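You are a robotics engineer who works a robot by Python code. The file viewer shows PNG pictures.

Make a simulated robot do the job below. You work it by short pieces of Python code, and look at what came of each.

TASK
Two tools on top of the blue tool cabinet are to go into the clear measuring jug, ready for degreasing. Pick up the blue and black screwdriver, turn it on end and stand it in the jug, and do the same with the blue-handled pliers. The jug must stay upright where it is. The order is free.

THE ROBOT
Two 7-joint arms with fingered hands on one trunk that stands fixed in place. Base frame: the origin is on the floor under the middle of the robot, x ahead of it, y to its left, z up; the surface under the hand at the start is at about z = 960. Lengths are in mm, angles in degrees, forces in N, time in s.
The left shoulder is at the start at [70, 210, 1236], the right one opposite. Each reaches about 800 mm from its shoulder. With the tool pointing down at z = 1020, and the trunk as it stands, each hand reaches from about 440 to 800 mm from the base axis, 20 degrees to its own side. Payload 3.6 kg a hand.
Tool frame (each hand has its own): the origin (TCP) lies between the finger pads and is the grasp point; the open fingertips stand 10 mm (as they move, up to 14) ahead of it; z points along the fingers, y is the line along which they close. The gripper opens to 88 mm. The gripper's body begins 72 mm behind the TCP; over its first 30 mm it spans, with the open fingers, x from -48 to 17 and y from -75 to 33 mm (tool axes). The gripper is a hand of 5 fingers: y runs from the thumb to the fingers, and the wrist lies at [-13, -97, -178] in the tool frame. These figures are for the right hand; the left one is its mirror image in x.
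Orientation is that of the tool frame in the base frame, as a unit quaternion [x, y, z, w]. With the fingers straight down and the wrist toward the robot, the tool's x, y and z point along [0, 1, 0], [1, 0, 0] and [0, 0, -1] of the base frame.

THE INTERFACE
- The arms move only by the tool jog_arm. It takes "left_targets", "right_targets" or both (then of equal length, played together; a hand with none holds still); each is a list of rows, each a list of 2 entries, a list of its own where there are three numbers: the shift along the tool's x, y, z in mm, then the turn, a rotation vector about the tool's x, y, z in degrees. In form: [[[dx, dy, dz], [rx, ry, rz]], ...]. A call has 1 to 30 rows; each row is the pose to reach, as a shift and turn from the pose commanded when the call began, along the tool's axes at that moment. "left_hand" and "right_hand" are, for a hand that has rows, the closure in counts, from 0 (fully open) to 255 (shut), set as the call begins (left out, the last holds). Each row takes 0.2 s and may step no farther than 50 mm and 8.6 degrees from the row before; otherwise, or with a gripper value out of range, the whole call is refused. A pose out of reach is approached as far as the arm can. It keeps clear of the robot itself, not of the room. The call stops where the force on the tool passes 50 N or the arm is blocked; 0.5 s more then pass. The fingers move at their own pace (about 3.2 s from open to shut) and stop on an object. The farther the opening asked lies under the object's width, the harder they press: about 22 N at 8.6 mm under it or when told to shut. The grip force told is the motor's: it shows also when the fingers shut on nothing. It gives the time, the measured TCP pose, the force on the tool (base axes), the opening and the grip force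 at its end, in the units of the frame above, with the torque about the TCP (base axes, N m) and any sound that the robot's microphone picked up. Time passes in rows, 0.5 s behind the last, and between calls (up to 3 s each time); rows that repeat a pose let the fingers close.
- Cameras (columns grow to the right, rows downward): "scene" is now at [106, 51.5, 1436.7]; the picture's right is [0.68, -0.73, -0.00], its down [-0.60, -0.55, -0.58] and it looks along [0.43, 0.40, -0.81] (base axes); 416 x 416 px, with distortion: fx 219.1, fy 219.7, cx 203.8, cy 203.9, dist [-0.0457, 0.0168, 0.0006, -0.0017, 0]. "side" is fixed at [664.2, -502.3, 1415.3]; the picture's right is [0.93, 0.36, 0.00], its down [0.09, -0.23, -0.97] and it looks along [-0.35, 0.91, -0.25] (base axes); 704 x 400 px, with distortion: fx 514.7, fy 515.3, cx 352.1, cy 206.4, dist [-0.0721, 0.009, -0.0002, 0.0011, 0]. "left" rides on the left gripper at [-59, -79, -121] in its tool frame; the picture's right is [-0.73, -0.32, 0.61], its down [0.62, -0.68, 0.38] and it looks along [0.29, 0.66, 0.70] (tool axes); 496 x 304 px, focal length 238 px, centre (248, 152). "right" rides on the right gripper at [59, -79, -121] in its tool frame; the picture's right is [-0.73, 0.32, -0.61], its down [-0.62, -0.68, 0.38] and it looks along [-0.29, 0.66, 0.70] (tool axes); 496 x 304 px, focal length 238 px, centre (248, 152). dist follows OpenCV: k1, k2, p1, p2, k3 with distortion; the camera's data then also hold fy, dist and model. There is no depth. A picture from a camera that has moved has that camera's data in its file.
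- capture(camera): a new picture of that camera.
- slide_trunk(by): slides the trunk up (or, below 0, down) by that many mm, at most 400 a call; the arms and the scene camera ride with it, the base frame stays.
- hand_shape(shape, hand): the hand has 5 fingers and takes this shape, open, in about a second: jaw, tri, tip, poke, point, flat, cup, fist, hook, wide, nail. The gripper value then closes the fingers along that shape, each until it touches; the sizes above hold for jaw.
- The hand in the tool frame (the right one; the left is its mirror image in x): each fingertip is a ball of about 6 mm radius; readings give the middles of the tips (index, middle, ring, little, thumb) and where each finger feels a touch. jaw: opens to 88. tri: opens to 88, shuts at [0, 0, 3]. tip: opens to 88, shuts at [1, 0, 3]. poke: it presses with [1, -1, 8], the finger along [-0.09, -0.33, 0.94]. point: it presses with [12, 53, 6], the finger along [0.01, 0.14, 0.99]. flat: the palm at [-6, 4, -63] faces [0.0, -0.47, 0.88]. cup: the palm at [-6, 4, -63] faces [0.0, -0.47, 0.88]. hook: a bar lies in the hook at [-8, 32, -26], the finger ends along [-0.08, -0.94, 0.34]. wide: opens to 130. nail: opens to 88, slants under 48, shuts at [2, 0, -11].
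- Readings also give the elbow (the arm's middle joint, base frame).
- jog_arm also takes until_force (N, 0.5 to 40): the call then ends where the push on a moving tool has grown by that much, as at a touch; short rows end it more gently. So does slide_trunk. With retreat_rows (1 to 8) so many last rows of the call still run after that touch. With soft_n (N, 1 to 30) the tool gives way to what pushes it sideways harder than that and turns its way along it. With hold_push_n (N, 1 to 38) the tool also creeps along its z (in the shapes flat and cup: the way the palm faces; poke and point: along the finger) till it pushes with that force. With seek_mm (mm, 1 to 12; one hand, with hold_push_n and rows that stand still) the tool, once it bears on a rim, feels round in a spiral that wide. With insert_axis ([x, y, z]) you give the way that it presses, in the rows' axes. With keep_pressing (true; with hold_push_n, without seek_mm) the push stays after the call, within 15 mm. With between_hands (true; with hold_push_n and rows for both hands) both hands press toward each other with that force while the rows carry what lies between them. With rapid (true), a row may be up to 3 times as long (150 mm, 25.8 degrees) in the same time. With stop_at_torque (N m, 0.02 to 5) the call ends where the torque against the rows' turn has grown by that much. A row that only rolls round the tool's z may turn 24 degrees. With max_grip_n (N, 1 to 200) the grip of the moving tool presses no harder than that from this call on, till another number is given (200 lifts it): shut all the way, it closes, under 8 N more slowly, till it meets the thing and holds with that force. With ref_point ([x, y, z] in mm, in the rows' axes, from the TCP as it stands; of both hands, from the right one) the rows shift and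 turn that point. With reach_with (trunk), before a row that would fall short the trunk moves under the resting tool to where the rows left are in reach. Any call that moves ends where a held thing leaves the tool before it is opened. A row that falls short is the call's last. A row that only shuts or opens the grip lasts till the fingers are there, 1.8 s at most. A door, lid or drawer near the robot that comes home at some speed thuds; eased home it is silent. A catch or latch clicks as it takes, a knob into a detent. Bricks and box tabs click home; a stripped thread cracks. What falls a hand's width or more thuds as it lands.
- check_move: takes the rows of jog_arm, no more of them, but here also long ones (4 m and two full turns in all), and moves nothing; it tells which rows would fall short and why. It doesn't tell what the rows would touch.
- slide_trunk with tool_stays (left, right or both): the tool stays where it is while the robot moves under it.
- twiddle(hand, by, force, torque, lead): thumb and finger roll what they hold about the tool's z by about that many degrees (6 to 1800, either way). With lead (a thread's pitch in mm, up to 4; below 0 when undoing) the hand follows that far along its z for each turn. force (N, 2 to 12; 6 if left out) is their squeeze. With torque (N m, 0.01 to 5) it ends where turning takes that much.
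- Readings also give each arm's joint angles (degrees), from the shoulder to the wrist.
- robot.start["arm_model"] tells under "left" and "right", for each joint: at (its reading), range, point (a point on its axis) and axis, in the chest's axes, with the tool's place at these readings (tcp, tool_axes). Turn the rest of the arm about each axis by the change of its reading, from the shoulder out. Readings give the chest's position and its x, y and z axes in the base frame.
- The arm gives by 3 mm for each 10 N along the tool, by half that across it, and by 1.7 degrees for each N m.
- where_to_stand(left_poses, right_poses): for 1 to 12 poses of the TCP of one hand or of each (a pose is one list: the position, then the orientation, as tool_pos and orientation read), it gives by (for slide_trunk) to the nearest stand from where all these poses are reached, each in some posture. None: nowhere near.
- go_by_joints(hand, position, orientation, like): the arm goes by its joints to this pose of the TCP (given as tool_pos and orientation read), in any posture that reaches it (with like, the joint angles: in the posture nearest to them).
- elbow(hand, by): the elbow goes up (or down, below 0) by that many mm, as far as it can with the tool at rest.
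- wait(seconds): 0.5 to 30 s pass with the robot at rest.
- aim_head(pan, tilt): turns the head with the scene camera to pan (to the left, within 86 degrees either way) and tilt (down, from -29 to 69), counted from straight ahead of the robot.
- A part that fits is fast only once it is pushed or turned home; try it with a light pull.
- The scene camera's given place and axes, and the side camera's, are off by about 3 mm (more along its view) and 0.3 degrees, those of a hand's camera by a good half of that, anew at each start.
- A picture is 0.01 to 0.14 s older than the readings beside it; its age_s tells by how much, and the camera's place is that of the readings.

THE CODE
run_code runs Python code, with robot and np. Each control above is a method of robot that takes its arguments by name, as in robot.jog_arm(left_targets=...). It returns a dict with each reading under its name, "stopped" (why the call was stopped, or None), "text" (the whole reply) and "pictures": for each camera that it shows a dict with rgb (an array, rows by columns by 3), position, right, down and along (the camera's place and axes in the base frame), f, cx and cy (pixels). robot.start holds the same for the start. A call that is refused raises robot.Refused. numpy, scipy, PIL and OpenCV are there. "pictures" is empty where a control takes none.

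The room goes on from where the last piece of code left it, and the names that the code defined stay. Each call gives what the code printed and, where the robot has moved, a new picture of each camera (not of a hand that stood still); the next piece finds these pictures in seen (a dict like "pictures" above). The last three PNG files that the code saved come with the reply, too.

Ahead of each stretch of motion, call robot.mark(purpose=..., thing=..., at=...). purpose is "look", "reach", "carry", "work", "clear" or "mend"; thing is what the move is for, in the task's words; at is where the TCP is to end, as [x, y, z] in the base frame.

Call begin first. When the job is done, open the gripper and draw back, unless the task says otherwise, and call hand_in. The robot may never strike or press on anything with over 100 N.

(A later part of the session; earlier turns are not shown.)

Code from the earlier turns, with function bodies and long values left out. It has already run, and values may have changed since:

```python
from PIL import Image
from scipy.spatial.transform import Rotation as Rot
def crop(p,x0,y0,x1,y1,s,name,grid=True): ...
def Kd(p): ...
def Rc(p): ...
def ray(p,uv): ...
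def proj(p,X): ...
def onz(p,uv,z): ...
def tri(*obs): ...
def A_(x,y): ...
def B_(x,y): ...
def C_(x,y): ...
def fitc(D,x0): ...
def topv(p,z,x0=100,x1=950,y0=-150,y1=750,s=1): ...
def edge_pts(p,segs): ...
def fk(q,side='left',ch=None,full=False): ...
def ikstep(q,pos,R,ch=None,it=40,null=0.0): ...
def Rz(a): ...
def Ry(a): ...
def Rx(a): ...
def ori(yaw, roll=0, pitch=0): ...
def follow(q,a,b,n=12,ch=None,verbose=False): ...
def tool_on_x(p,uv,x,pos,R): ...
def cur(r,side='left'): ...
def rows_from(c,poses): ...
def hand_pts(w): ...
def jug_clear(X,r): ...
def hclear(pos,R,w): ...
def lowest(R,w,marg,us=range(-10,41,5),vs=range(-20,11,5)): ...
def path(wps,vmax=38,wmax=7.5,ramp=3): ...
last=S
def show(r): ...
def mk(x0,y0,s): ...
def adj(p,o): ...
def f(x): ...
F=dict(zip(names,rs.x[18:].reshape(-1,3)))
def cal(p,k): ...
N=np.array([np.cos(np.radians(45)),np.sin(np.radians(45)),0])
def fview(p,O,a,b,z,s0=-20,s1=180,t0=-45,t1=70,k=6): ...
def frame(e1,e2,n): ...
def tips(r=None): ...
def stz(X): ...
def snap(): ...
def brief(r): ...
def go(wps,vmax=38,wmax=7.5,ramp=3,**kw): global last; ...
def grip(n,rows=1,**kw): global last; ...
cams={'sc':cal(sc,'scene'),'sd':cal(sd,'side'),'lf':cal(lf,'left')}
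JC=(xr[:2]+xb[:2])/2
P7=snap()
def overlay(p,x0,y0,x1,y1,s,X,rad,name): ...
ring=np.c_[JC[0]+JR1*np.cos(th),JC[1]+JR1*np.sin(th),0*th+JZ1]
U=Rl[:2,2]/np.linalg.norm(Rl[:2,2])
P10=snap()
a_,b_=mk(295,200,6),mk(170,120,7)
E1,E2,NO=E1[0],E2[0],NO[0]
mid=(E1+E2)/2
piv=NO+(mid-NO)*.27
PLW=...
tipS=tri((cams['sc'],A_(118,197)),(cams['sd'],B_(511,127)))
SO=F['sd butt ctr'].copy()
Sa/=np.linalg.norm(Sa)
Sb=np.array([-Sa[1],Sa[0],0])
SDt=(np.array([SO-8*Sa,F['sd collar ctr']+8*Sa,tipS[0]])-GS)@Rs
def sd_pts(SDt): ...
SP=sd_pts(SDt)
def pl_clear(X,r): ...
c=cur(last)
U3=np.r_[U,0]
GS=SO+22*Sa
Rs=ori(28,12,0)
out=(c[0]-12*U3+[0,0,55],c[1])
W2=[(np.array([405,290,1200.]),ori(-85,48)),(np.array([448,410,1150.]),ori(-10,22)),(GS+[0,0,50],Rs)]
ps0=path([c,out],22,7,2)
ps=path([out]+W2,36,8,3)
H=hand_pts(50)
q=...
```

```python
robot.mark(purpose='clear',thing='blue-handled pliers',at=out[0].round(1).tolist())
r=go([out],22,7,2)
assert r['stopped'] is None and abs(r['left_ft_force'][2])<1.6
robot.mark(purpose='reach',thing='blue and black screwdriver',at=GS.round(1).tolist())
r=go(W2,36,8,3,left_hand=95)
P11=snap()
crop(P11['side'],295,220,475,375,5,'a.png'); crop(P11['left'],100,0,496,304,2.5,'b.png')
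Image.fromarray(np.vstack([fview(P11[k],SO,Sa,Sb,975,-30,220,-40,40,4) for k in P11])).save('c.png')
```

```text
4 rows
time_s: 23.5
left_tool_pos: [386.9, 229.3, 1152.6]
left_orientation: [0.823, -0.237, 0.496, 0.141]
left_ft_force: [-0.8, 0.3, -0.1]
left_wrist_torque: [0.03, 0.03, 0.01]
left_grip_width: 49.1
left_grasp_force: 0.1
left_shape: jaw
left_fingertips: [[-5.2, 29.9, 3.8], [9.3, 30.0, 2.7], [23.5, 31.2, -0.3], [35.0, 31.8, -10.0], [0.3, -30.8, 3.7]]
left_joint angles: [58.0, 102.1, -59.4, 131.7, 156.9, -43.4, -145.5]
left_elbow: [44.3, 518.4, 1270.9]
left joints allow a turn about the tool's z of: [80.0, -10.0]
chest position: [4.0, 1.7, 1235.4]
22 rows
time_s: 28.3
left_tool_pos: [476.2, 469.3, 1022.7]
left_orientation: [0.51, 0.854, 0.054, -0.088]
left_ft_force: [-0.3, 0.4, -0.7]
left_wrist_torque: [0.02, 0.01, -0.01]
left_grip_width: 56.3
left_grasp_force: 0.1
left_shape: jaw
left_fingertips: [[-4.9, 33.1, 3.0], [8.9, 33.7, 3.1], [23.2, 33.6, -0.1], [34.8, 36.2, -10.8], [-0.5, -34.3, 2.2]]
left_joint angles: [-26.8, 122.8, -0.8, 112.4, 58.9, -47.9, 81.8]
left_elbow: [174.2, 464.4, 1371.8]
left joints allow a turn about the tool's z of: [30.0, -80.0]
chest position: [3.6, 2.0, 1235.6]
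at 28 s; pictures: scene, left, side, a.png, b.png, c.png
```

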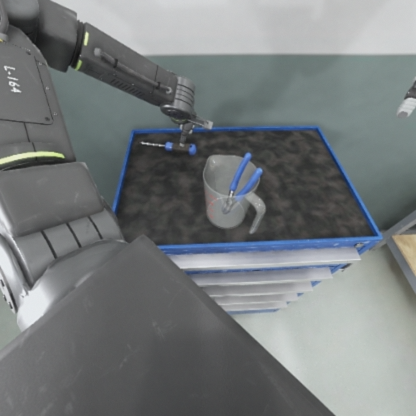

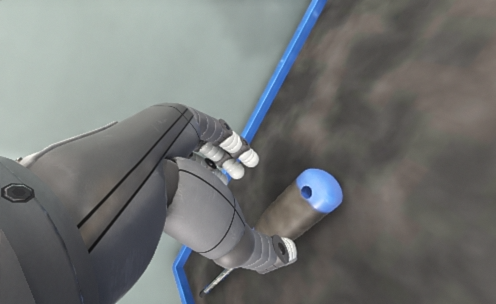

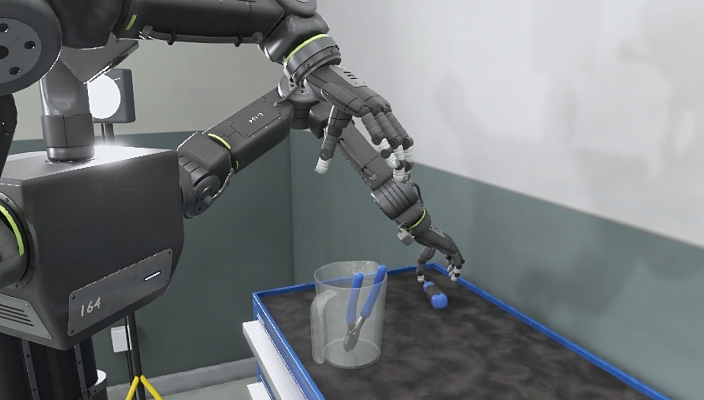

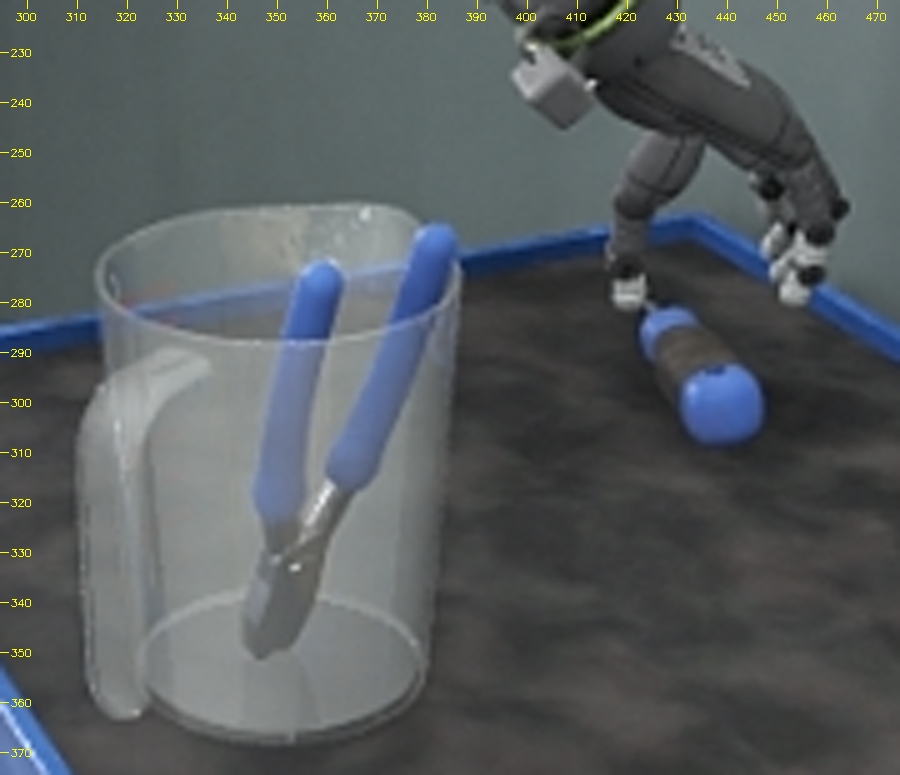

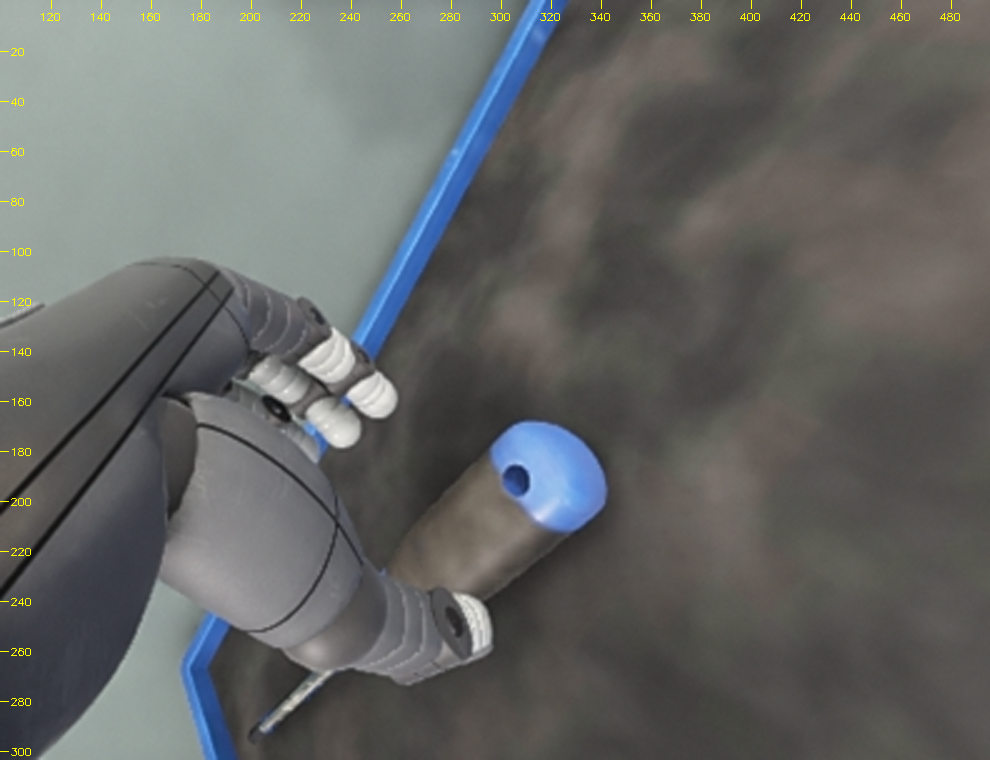

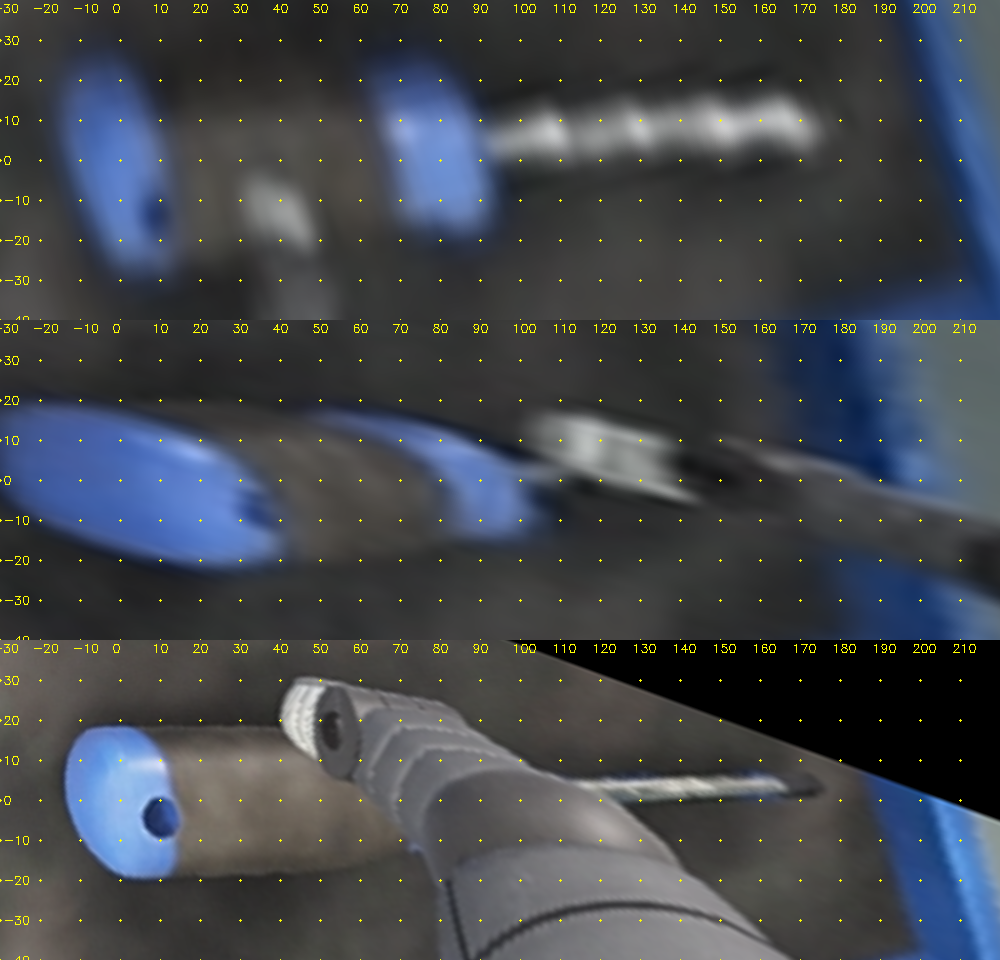

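```python
tipS=tri((P11['left'],mk(100,0,2.5)(252,738)),(P10['side'],mk(400,255,12)(212,203)),(cams['sc'],A_(120,197)));print(tipS)
GS=SO+21*Sa; GS[2]=974.
r=go([(GS,Rs)],14,5,2)
assert r['stopped'] is None and abs(r['left_ft_force'][2])<5
r=grip(255)
GSP=cur(last); print(tips())
P12=snap()
crop(P12['side'],375,230,485,330,8,'a.png'); crop(P12['left'],150,50,400,304,3.5,'b.png')
```

```text
(array([400.2, 615.3, 965.7]), [[1.0, -0.8], [-0.4, -0.0], [-0.1, -0.3]])
5 rows
time_s: 29.6
left_tool_pos: [474.9, 470.9, 974.6]
left_orientation: [0.514, 0.851, 0.054, -0.089]
left_ft_force: [0.6, 0.2, -1.0]
left_wrist_torque: [0.03, 0.01, 0.01]
left_grip_width: 56.3
left_grasp_force: 0.1
left_shape: jaw
left_fingertips: [[-4.9, 33.1, 3.0], [8.9, 33.7, 3.1], [23.2, 33.6, -0.1], [34.8, 36.2, -10.8], [-0.5, -34.3, 2.2]]
left_joint angles: [-37.4, 120.2, 3.5, 110.4, 50.3, -46.8, 87.7]
left_elbow: [186.9, 474.2, 1340.9]
left joints allow a turn about the tool's z of: [130.0, -90.0]
chest position: [3.6, 2.1, 1235.6]
time_s: 31.8
left_tool_pos: [474.5, 470.9, 974.6]
left_orientation: [0.514, 0.851, 0.054, -0.089]
left_ft_force: [0.4, 0.3, 0.3]
left_mean force: [0.22, 0.29, -0.01]
left_wrist_torque: [0.04, 0.01, -0.01]
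left_grip_width: 23.4
left_grasp_force: 22.1
left_shape: jaw
left_fingertips: [[-6.1, 16.2, 2.5], [10.1, 18.1, 3.6], [24.3, 15.8, -0.3], [36.1, 32.3, -10.1], [-2.5, -20.2, 2.1]]
left_touch: [[-5.4, 12.3, 2.4], [10.1, 13.9, 2.9], [22.3, 11.6, 1.1], -, [-1.1, -18.0, 1.1]]
left_joint angles: [-37.3, 120.2, 3.4, 110.4, 50.3, -46.8, 87.6]
left_elbow: [186.8, 473.8, 1343.1]
left joints allow a turn about the tool's z of: [130.0, -90.0]
chest position: [3.3, 2.1, 1235.6]
[[491.376 473.616 970.897]
 [485.576 488.729 973.178]
 [477.449 499.239 979.934]
 [487.621 515.336 991.972]
 [457.557 459.72  972.019]]
at 32 s; pictures: scene, left, side, a.png, b.png
```

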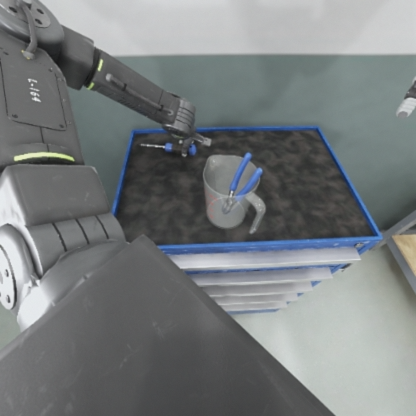

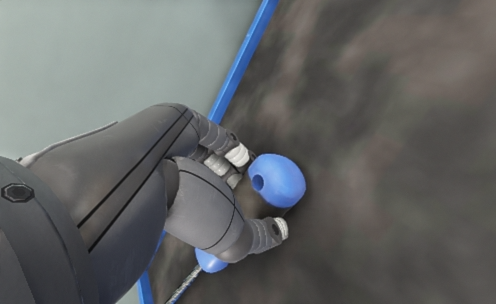

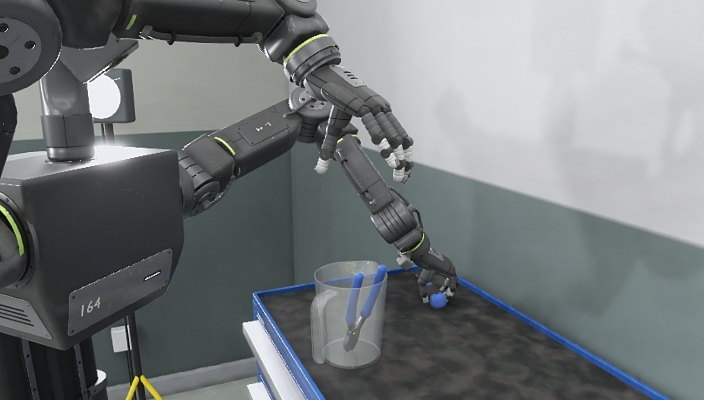

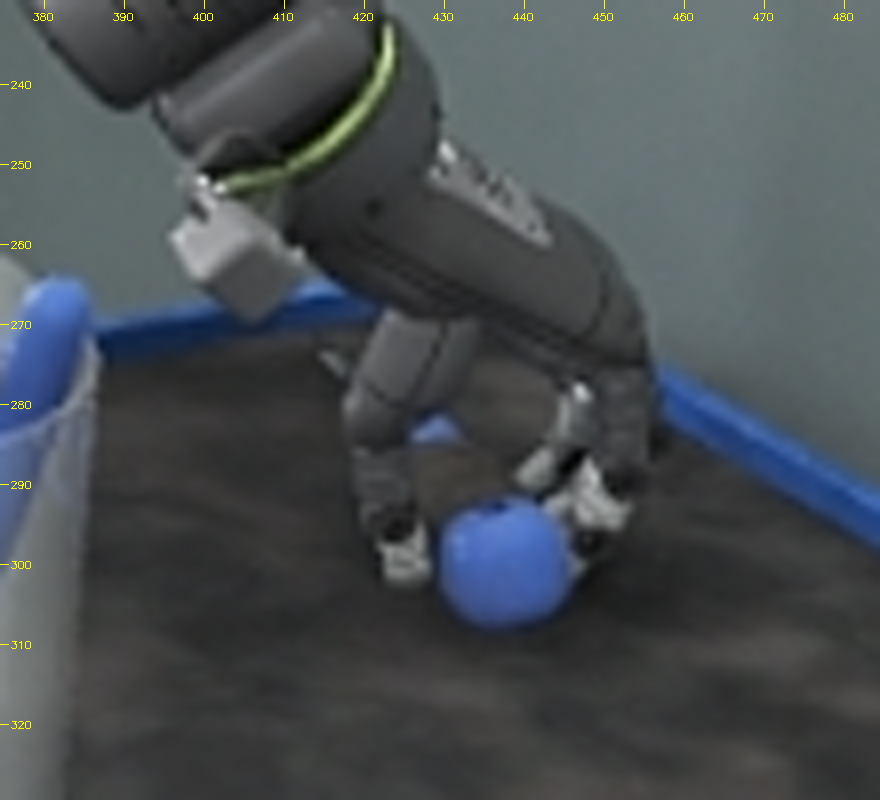

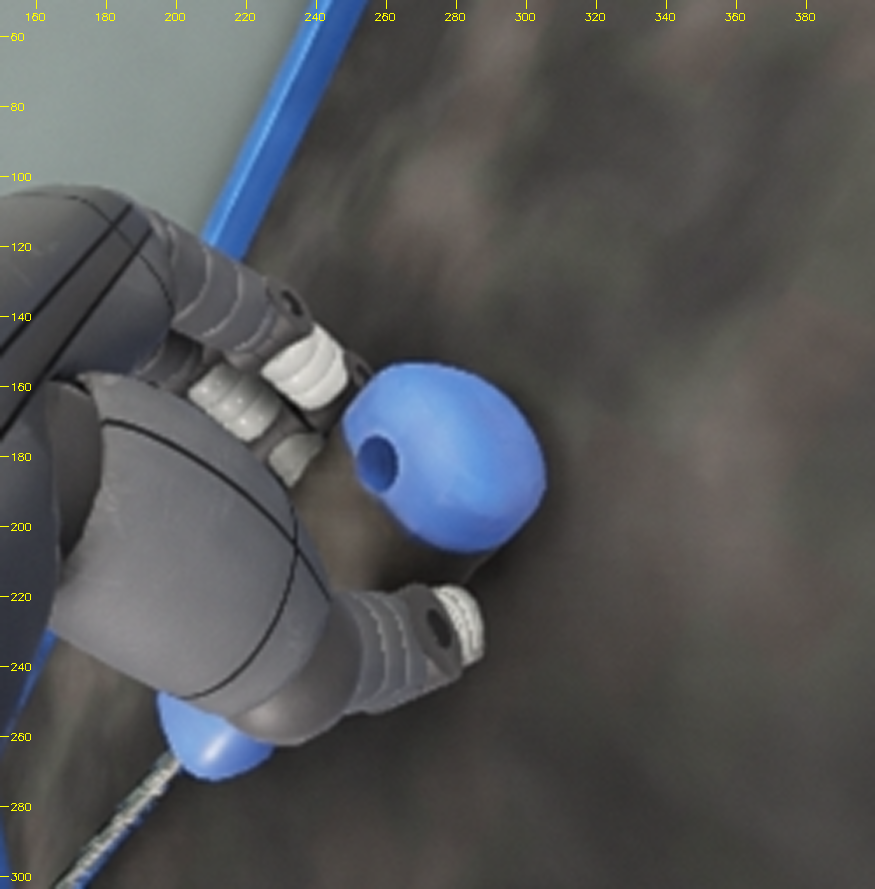

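```python
def hand_pts(w):
    h=w/2+6; f=(50-h)/44; g=min(f,.4)
    ch=[([(-10,29,-65),(-8,50-16*f,-32+8*f),(-6,53-36*f,-9+4*f),(-5,h,4)],[9,7.5,7,6.5]),
        ([(6,30,-67),(8,53-16*f,-32+8*f),(9,55-36*f,-7+4*f),(9,h,4)],[9,7.5,7,6.5]),
        ([(23,25,-68),(24,46-16*f,-33+8*f),(24,51-36*f,-10+4*f),(23,h,1)],[9,7.5,7,6.5]),
        ([(39,17,-66),(38,32-12*g,-38+5*g),(37,42-28*g,-24+8*g),(36,48-40*g,-15+15*g)],[9,7.5,7,6.5]),
        ([(-8,-26,-75),(-7,-36+8*f,-40),(-3,-43+28*f,-14),(0,-h,3)],[12,9.5,8,6.5]),
        ([(-10,29,-65),(-8,-40,-100)],[10,12]),([(39,17,-66),(36,-40,-100)],[9,12]),
        ([(12,-52,-117),(12,-97,-178)],[36,45]),([(-59,-79,-121),(-59,-80,-122)],[25,25])]
    out=[]
    for pp,rs in ch:
        a=np.c_[np.array(pp,float),rs]
        for i in range(len(a)-1): out+=list(np.linspace(a[i],a[i+1],6))
    return np.array(out)
SDt=(np.array([SO-8*Sa,F['sd collar ctr']+8*Sa,tipS[0]])+2*Sb-GSP[0])@GSP[1]; print(SDt)
SP=sd_pts(SDt); H=hand_pts(42)
def clears(p,R):
    HX=H[:,:3]@R.T+p; SX=SP[:,:3]@R.T+p
    return np.array([jug_clear(HX,H[:,3]).min(),pl_clear(HX,H[:,3]),jug_clear(SX,SP[:,3]).min(),pl_clear(SX,SP[:,3])])
def search(yaw,pitches=(28,32,36),tws=(-6,0,6)):
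    best=None
    for pitch in pitches:
      for tw in tws:
        R=ori(yaw,-90+pitch); uu=np.r_[R[:2,2],0]; R=Rot.from_rotvec(uu/np.linalg.norm(uu)*np.radians(tw)).as_matrix()@R
        for dx in range(-32,25,4):
            for dy in range(8,37,4):
                if np.hypot(dx,dy)>37: continue
                p=np.r_[JC+[dx,dy],962]-R@SDt[2]; cl=clears(p,R)
                if best is None or min(cl)>best[0]: best=(min(cl),pitch,tw,dx,dy,np.round(cl),p,R)
    return best
for yaw in (-5,-15,-25,-35): print(yaw,search(yaw)[:-1])
b=search(-22); pl_,Rl=b[-2:]; print(b)
c=cur(last); hi=(pl_+[0,0,175],Rl)
W3=[(c[0]+[-3,-5,70],ori(26,8)),(np.array([440,385,1210.]),ori(8,-24)),hi]
ps=path([c]+W3,32,7,3); q=np.array(last['left_joint angles'])
for p,R in ps:
    q,e,er,jp=ikstep(q,p,R,it=12,null=10)
    print(p.round(),(R@SDt[2]+p).round(),clears(p,R).round(),q.round(),round(e,1),jp[3].round(),jp[5].round())
print([clears(pl_+[0,0,z],Rl).round().tolist() for z in range(0,175,25)])
print(robot.check_move(left_targets=rows_from(c,ps+[(pl_,Rl)]))['text'])
```

```text
[[-29.976  -0.585  -8.027]
 [ 62.524  -0.898  15.127]
 [157.016  -0.569  42.344]]
-5 (np.float64(7.1860398851506275), 32, 0, -12, 24, array([ 7.,  9., 16., 11.]), array([ 365.677,  203.529, 1117.596]))
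-15 (np.float64(7.743847902646289), 32, 0, -8, 24, array([ 8., 10., 15., 10.]), array([ 361.541,  204.863, 1117.596]))
-25 (np.float64(7.499546657348162), 32, 0, -4, 24, array([ 7.,  9., 14.,  9.]), array([ 357.76 ,  207.59 , 1117.596]))
-35 (np.float64(7.382362801476317), 32, 0, 0, 24, array([ 7., 10., 14.,  9.]), array([ 354.571,  211.626, 1117.596]))
(np.float64(7.986296363638019), 32, 0, -4, 24, array([ 8.,  8., 15.,  9.]), array([ 360.043,  206.63 , 1117.596]), array([[ 0.199,  0.927, -0.318],
       [ 0.491, -0.375, -0.786],
       [-0.848,  0.   , -0.53 ]]))
[474. 471. 985.] [399. 614. 974.] [ 64.  99. 179. 211.] [-35. 119.   3. 110.  52. -47.  84.] 0.0 [ 180.  477. 1342.] [ 399.  406. 1162.]
[ 474.  470. 1005.] [399. 614. 992.] [ 64. 102. 176. 205.] [-29. 118.   1. 111.  56. -48.  80.] 0.0 [ 166.  480. 1347.] [ 397.  408. 1182.]
[ 472.  467. 1036.] [ 400.  612. 1018.] [ 73. 108. 170. 197.] [-20. 117.  -2. 113.  61. -48.  74.] 0.0 [ 146.  483. 1355.] [ 392.  411. 1213.]
[ 470.  462. 1066.] [ 402.  608. 1039.] [ 91. 120. 162. 191.] [-11. 116.  -6. 114.  68. -48.  67.] 0.0 [ 125.  486. 1360.] [ 384.  417. 1244.]
[ 466.  454. 1095.] [ 404.  599. 1057.] [115. 138. 150. 184.] [ -2. 116.  -9. 114.  75. -47.  60.] 0.0 [ 103.  488. 1363.] [ 374.  423. 1273.]
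[ 462.  443. 1123.] [ 408.  587. 1072.] [141. 160. 140. 174.] [  7. 115. -12. 115.  84. -47.  53.] 0.0 [  84.  490. 1362.] [ 364.  430. 1300.]
[ 457.  429. 1150.] [ 412.  571. 1085.] [142. 183. 135. 164.] [ 15. 114. -15. 114.  93. -48.  45.] 0.0 [  68.  493. 1357.] [ 353.  437. 1324.]
[ 451.  413. 1175.] [ 416.  551. 1096.] [137. 175. 133. 158.] [ 22. 113. -17. 114. 102. -49.  38.] 0.0 [  56.  496. 1348.] [ 343.  444. 1345.]
[ 445.  397. 1197.] [ 420.  528. 1104.] [136. 169. 136. 154.] [ 28. 111. -18. 113. 110. -51.  33.] 0.0 [  48.  499. 1337.] [ 336.  450. 1360.]
[ 438.  380. 1214.] [ 422.  503. 1109.] [137. 164. 138. 152.] [ 32. 109. -19. 112. 117. -53.  29.] 0.0 [  46.  503. 1326.] [ 331.  456. 1370.]
[ 430.  361. 1230.] [ 423.  474. 1114.] [139. 158. 133. 152.] [ 35. 107. -20. 111. 123. -56.  26.] 0.0 [  47.  506. 1315.] [ 329.  458. 1377.]
[ 420.  338. 1246.] [ 420.  441. 1120.] [143. 151. 122. 146.] [ 37. 105. -19. 111. 129. -59.  24.] 0.0 [  51.  509. 1306.] [ 328.  455. 1384.]
[ 409.  314. 1260.] [ 415.  405. 1125.] [145. 145. 111. 133.] [ 38. 102. -17. 112. 133. -61.  24.] 0.0 [  57.  511. 1297.] [ 328.  448. 1388.]
[ 397.  288. 1272.] [ 408.  367. 1130.] [146. 139.  84. 118.] [ 39. 100. -14. 113. 137. -62.  26.] 0.0 [  65.  513. 1287.] [ 329.  437. 1390.]
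[ 385.  261. 1281.] [ 399.  329. 1134.] [149. 136.  52.  98.] [ 39.  96. -12. 115. 139. -63.  28.] 0.0 [  76.  515. 1274.] [ 329.  424. 1389.]
[ 373.  234. 1288.] [ 388.  290. 1136.] [154. 134.  30.  72.] [ 39.  92. -10. 118. 141. -63.  31.] 0.0 [  88.  516. 1259.] [ 329.  407. 1384.]
[ 364.  216. 1291.] [ 381.  264. 1137.] [159. 135.  35.  59.] [ 39.  89.  -9. 120. 141. -62.  33.] 0.0 [  98.  516. 1247.] [ 329.  395. 1379.]
[ 360.  207. 1293.] [ 377.  251. 1137.] [161. 137.  43.  56.] [ 39.  88.  -9. 121. 141. -61.  34.] 0.0 [ 103.  516. 1241.] [ 329.  389. 1376.]
[[8.0, 8.0, 15.0, 9.0], [30.0, 16.0, 20.0, 14.0], [47.0, 28.0, 22.0, 20.0], [67.0, 45.0, 24.0, 25.0], [89.0, 66.0, 26.0, 32.0], [112.0, 89.0, 28.0, 40.0], [136.0, 113.0, 30.0, 48.0]]
every row is in reach
left fingertips at the last pose, as now bent (base frame): [[375.0, 195.0, 1121.0], [380.0, 203.0, 1107.0], [381.0, 213.0, 1097.0], [402.0, 220.0, 1092.0], [341.0, 212.0, 1118.0]]
at 32 s; pictures: scene, side
```

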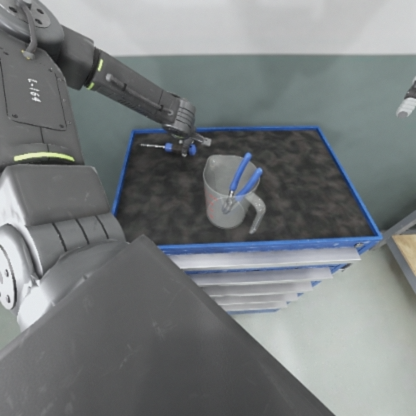

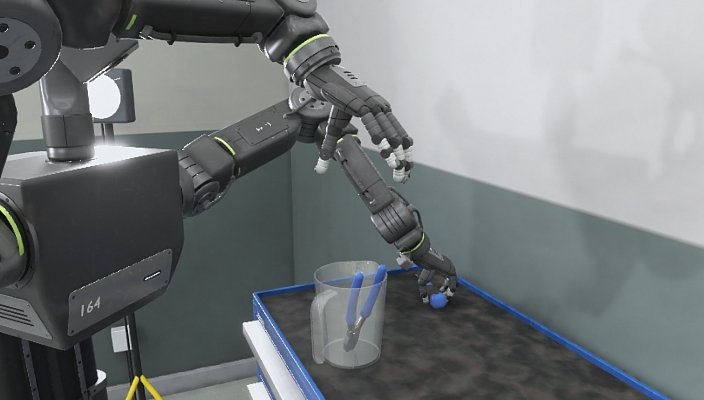

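```python
robot.mark(purpose='carry',thing='blue and black screwdriver',at=pl_.round(1).tolist())
r=go(W3,32,7,3)
P13=snap()
p,R=cur(last); SX=SP[:,:3]@R.T+p
overlay(P13['side'],290,120,430,380,4,np.vstack([SX[[0,7,-1]],ring]),np.r_[15,15,3,np.ones(40)*.5],'a.png'); overlay(P13['scene'],160,50,300,250,5,np.vstack([SX[[0,7,-1]],ring]),np.r_[15,15,3,np.ones(40)*.5],'b.png')
```

```text
18 rows
time_s: 36.8
left_tool_pos: [361.2, 205.4, 1291.4]
left_orientation: [0.724, 0.489, -0.404, 0.272]
left_ft_force: [0.1, -0.4, -1.1]
left_wrist_torque: [0.01, 0.02, 0.01]
left_grip_width: 21.6
left_grasp_force: 21.7
left_shape: jaw
left_fingertips: [[-5.9, 15.0, 3.4], [9.2, 18.7, 3.2], [22.4, 16.9, -0.6], [34.5, 21.2, -9.8], [0.4, -21.6, 1.9]]
left_touch: [[-4.7, 11.4, 1.0], [8.4, 13.7, 1.9], [22.4, 13.1, 0.8], -, [-0.3, -18.1, 1.6]]
left_joint angles: [20.7, 94.1, 5.1, 121.8, 147.4, -56.6, 27.8]
left_elbow: [89.7, 517.7, 1269.0]
left joints allow a turn about the tool's z of: [80.0, -80.0]
chest position: [2.2, 2.0, 1236.3]
at 37 s; pictures: scene, left, side, a.png, b.png
```

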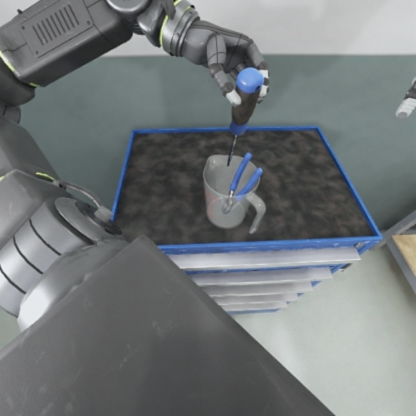

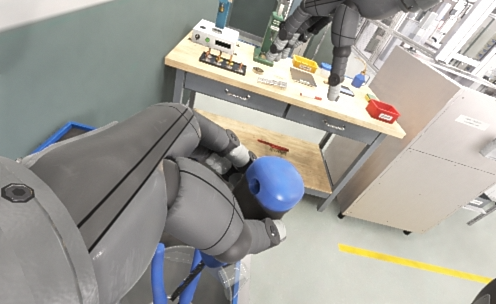

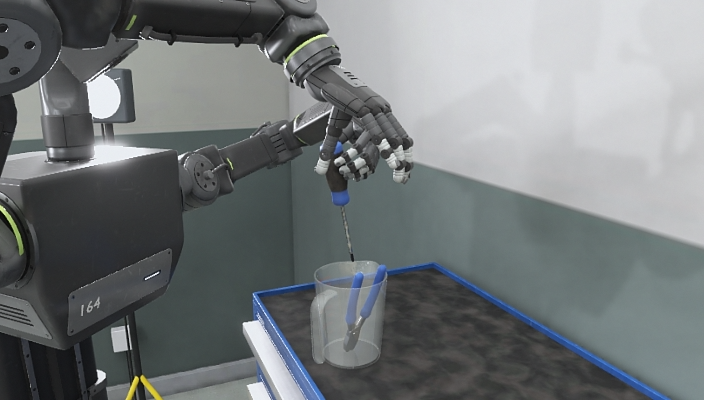

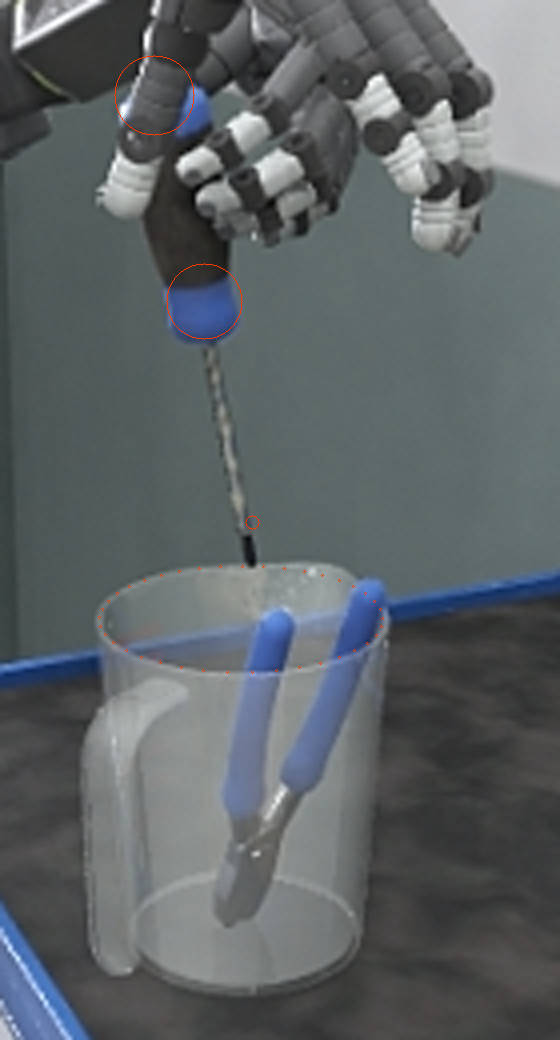

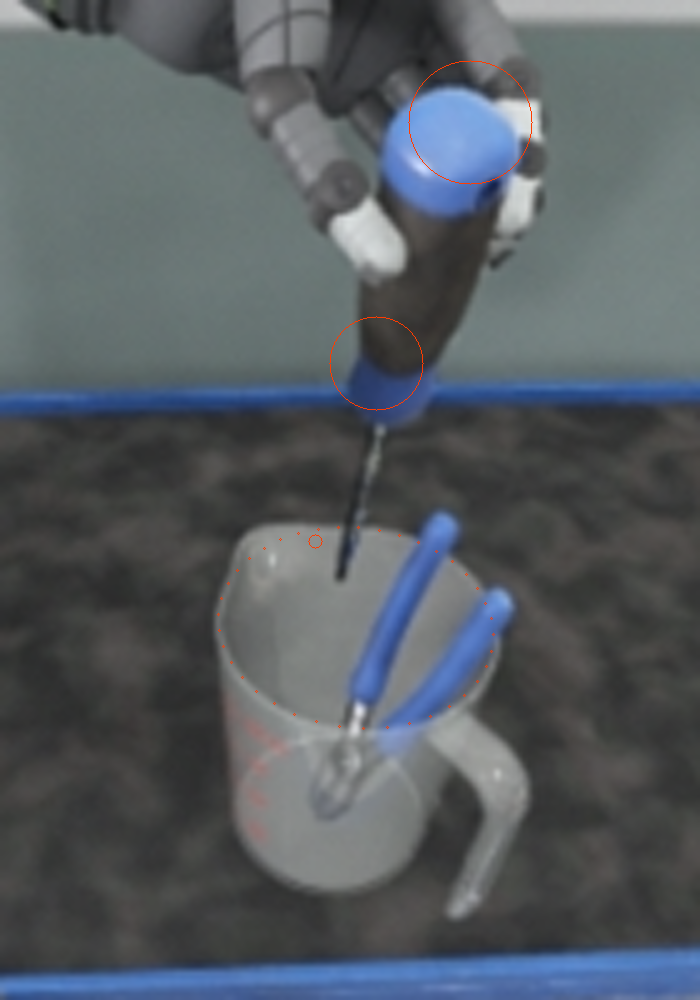

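```python
a_,b_=mk(290,120,4),mk(160,50,5)
t1=tri((P13['side'],a_(251,567)),(P13['scene'],b_(340,581))); t2=tri((P13['side'],a_(207,335)),(P13['scene'],b_(388,400))); print(t1,t2)
p,R=cur(last); d=(t1[0]-t2[0]); d/=np.linalg.norm(d)
SDt=(np.array([t2[0]-d*96,t2[0],t1[0]])-p)@R; print(SDt,d)
SP=sd_pts(SDt)
for yaw in (-15,-22,-30): print(yaw,search(yaw,(26,30,34,38),(0,))[:-1])
```

```text
(array([ 381.1,  236.9, 1119.9]), [[-0.3, 0.3], [0.0, -0.3]]) (array([ 369.9,  218.9, 1221. ]), [[-0.1, 0.2], [0.0, -0.2]])
[[-21.947  -0.406  -9.296]
 [ 68.173   3.106  23.599]
 [165.144   6.886  58.996]] [ 0.108  0.174 -0.979]
-15 (np.float64(13.597541321717689), 34, 0, -4, 28, array([18., 19., 14., 14.]), array([ 359.339,  214.52 , 1131.901]))
-22 (np.float64(13.915337431219182), 34, 0, -4, 28, array([19., 21., 14., 14.]), array([ 354.576,  217.   , 1131.901]))
-30 (np.float64(14.185787022375585), 34, 0, -4, 28, array([20., 22., 14., 14.]), array([ 349.55 ,  220.52 , 1131.901]))
at 37 s; pictures: none, as the robot has not moved
```

```python
Rl=ori(-22,-90+40); pl_=np.r_[JC+[-4,28],962]-Rl@SDt[2]
c=cur(last); ps=path([c,(pl_+[0,0,14],Rl)],24,5,3)
cl=np.array([clears(*x) for x in ps+[(pl_,Rl)]]); print(pl_,cl.round().tolist())
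assert cl.min()>5
robot.mark(purpose='carry',thing='blue and black screwdriver',at=pl_.round(1).tolist())
r=go([(pl_+[0,0,14],Rl)],24,5,3)
assert r['stopped'] is None and r['left_ft_force'][2]<1
p,R=cur(last)
r=go([(np.r_[p[:2],pl_[2]-3],R)],2.5,5,1,until_force=2)
P14=snap()
crop(P14['side'],295,200,425,375,6,'a.png'); crop(P14['scene'],170,120,290,250,7,'b.png')
p,R=cur(last); print(R@SDt[2]+p,clears(p,R))
```

```text
[ 348.012  200.754 1126.43 ] [[152.0, 129.0, 43.0, 41.0], [139.0, 116.0, 40.0, 37.0], [119.0, 96.0, 36.0, 32.0], [100.0, 77.0, 32.0, 26.0], [81.0, 59.0, 28.0, 22.0], [63.0, 44.0, 23.0, 20.0], [46.0, 32.0, 18.0, 18.0], [35.0, 24.0, 14.0, 16.0], [28.0, 21.0, 11.0, 15.0], [14.0, 16.0, 7.0, 12.0]]
9 rows
time_s: 39.1
left_tool_pos: [348.2, 203.0, 1140.4]
left_orientation: [0.752, 0.507, -0.349, 0.235]
left_ft_force: [-0.2, 1.3, 0.4]
left_wrist_torque: [-0.03, 0.0, -0.01]
left_grip_width: 21.6
left_grasp_force: 22.2
left_shape: jaw
left_fingertips: [[-5.9, 15.0, 3.4], [9.2, 18.7, 3.2], [22.4, 16.9, -0.6], [34.5, 21.2, -9.8], [0.4, -21.6, 1.9]]
left_touch: [[-4.9, 12.3, 1.9], [8.7, 13.9, 3.0], [23.3, 12.4, 0.8], -, [-0.2, -17.7, 2.1]]
left_joint angles: [-6.2, 63.2, 23.9, 133.6, 110.9, -68.8, 32.1]
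left_elbow: [85.1, 488.1, 1106.3]
left joints allow a turn about the tool's z of: [80.0, -130.0]
chest position: [2.2, 1.8, 1236.3]
7 rows
time_s: 41.8
left_tool_pos: [348.6, 202.9, 1123.1]
left_orientation: [0.753, 0.506, -0.35, 0.234]
left_ft_force: [-0.2, -0.6, 0.9]
left_wrist_torque: [0.02, 0.0, -0.02]
left_grip_width: 21.6
left_grasp_force: 21.9
left_shape: jaw
left_fingertips: [[-5.9, 15.0, 3.4], [9.2, 18.7, 3.2], [22.4, 16.9, -0.6], [34.5, 21.2, -9.8], [0.4, -21.6, 1.9]]
left_touch: [[-5.8, 12.5, 1.8], [8.5, 14.5, 3.5], [23.0, 13.2, 0.2], -, [0.5, -18.9, 2.5]]
left_joint angles: [-8.2, 61.3, 23.1, 133.6, 108.9, -68.5, 30.0]
left_elbow: [75.7, 487.1, 1095.6]
left joints allow a turn about the tool's z of: [80.0, -140.0]
chest position: [2.1, 1.8, 1236.3]
[378.008 257.384 958.883] [10.967 15.611  7.418 13.317]
at 42 s; pictures: scene, left, side, a.png, b.png
```

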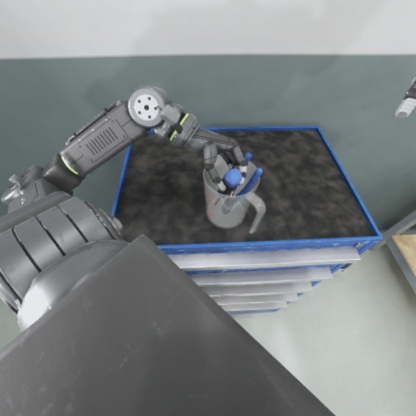

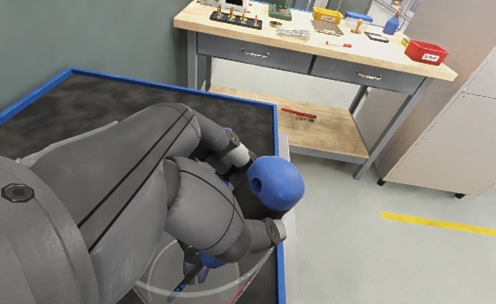

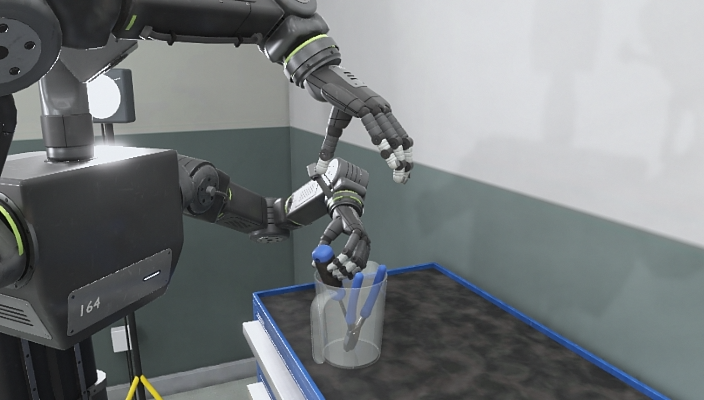

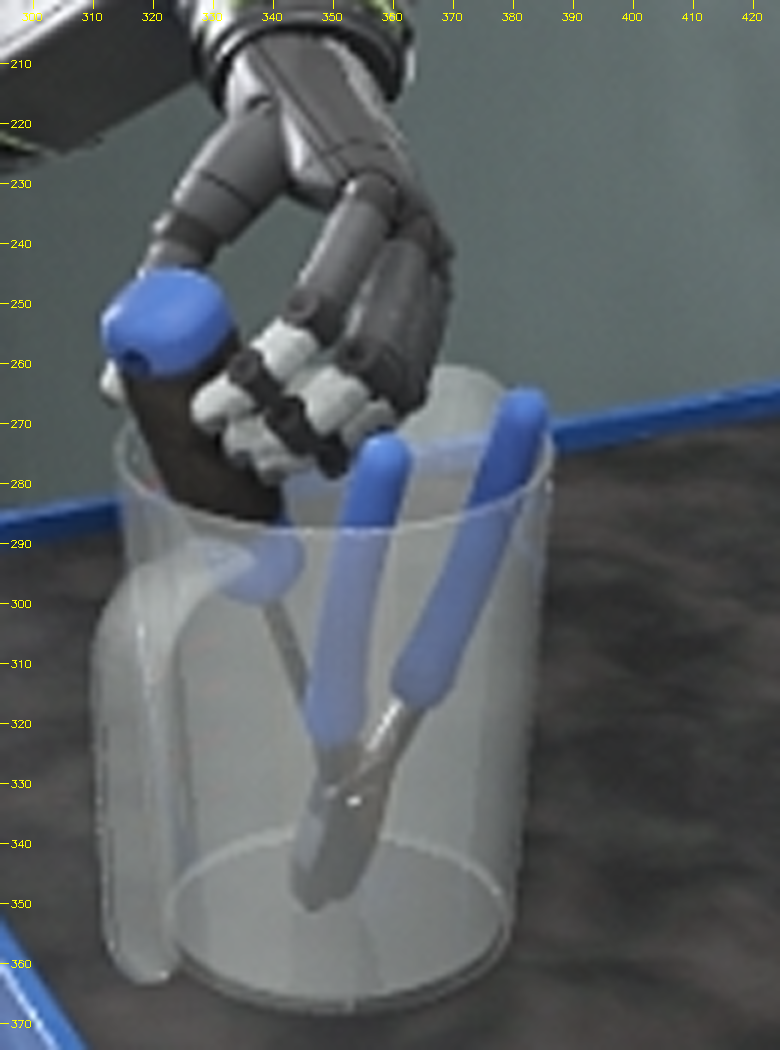

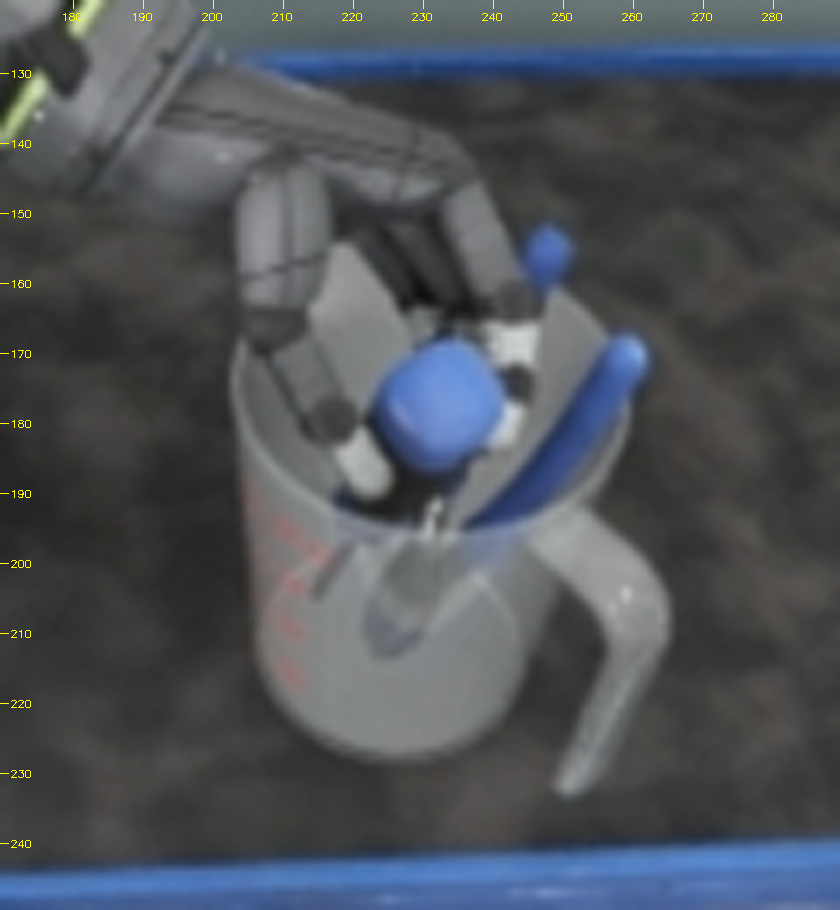

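```python
END=np.array([385.,310.,1270.])
robot.mark(purpose='clear',thing='blue and black screwdriver',at=END.tolist())
r=grip(130,rows=2)
P15=snap()
crop(P15['side'],295,200,425,375,6,'a.png'); crop(P15['scene'],170,120,290,250,7,'b.png')
```

```text
time_s: 43.3
left_tool_pos: [348.7, 203.0, 1123.3]
left_orientation: [0.753, 0.506, -0.35, 0.234]
left_ft_force: [0.0, 0.6, 0.2]
left_mean force: [0.17, 0.08, 0.03]
left_wrist_torque: [0.0, 0.03, 0.03]
left_grip_width: 43.6
left_grasp_force: 0.2
left_shape: jaw
left_fingertips: [[-4.9, 26.5, 3.2], [9.3, 27.2, 2.6], [22.8, 28.9, 0.2], [36.5, 29.9, -10.6], [-0.3, -30.0, 1.8]]
left_joint angles: [-8.2, 61.4, 23.1, 133.5, 108.9, -68.5, 30.1]
left_elbow: [75.7, 487.1, 1095.6]
left joints allow a turn about the tool's z of: [80.0, -140.0]
chest position: [2.1, 1.8, 1236.3]
at 43 s; pictures: scene, left, side, a.png, b.png
```

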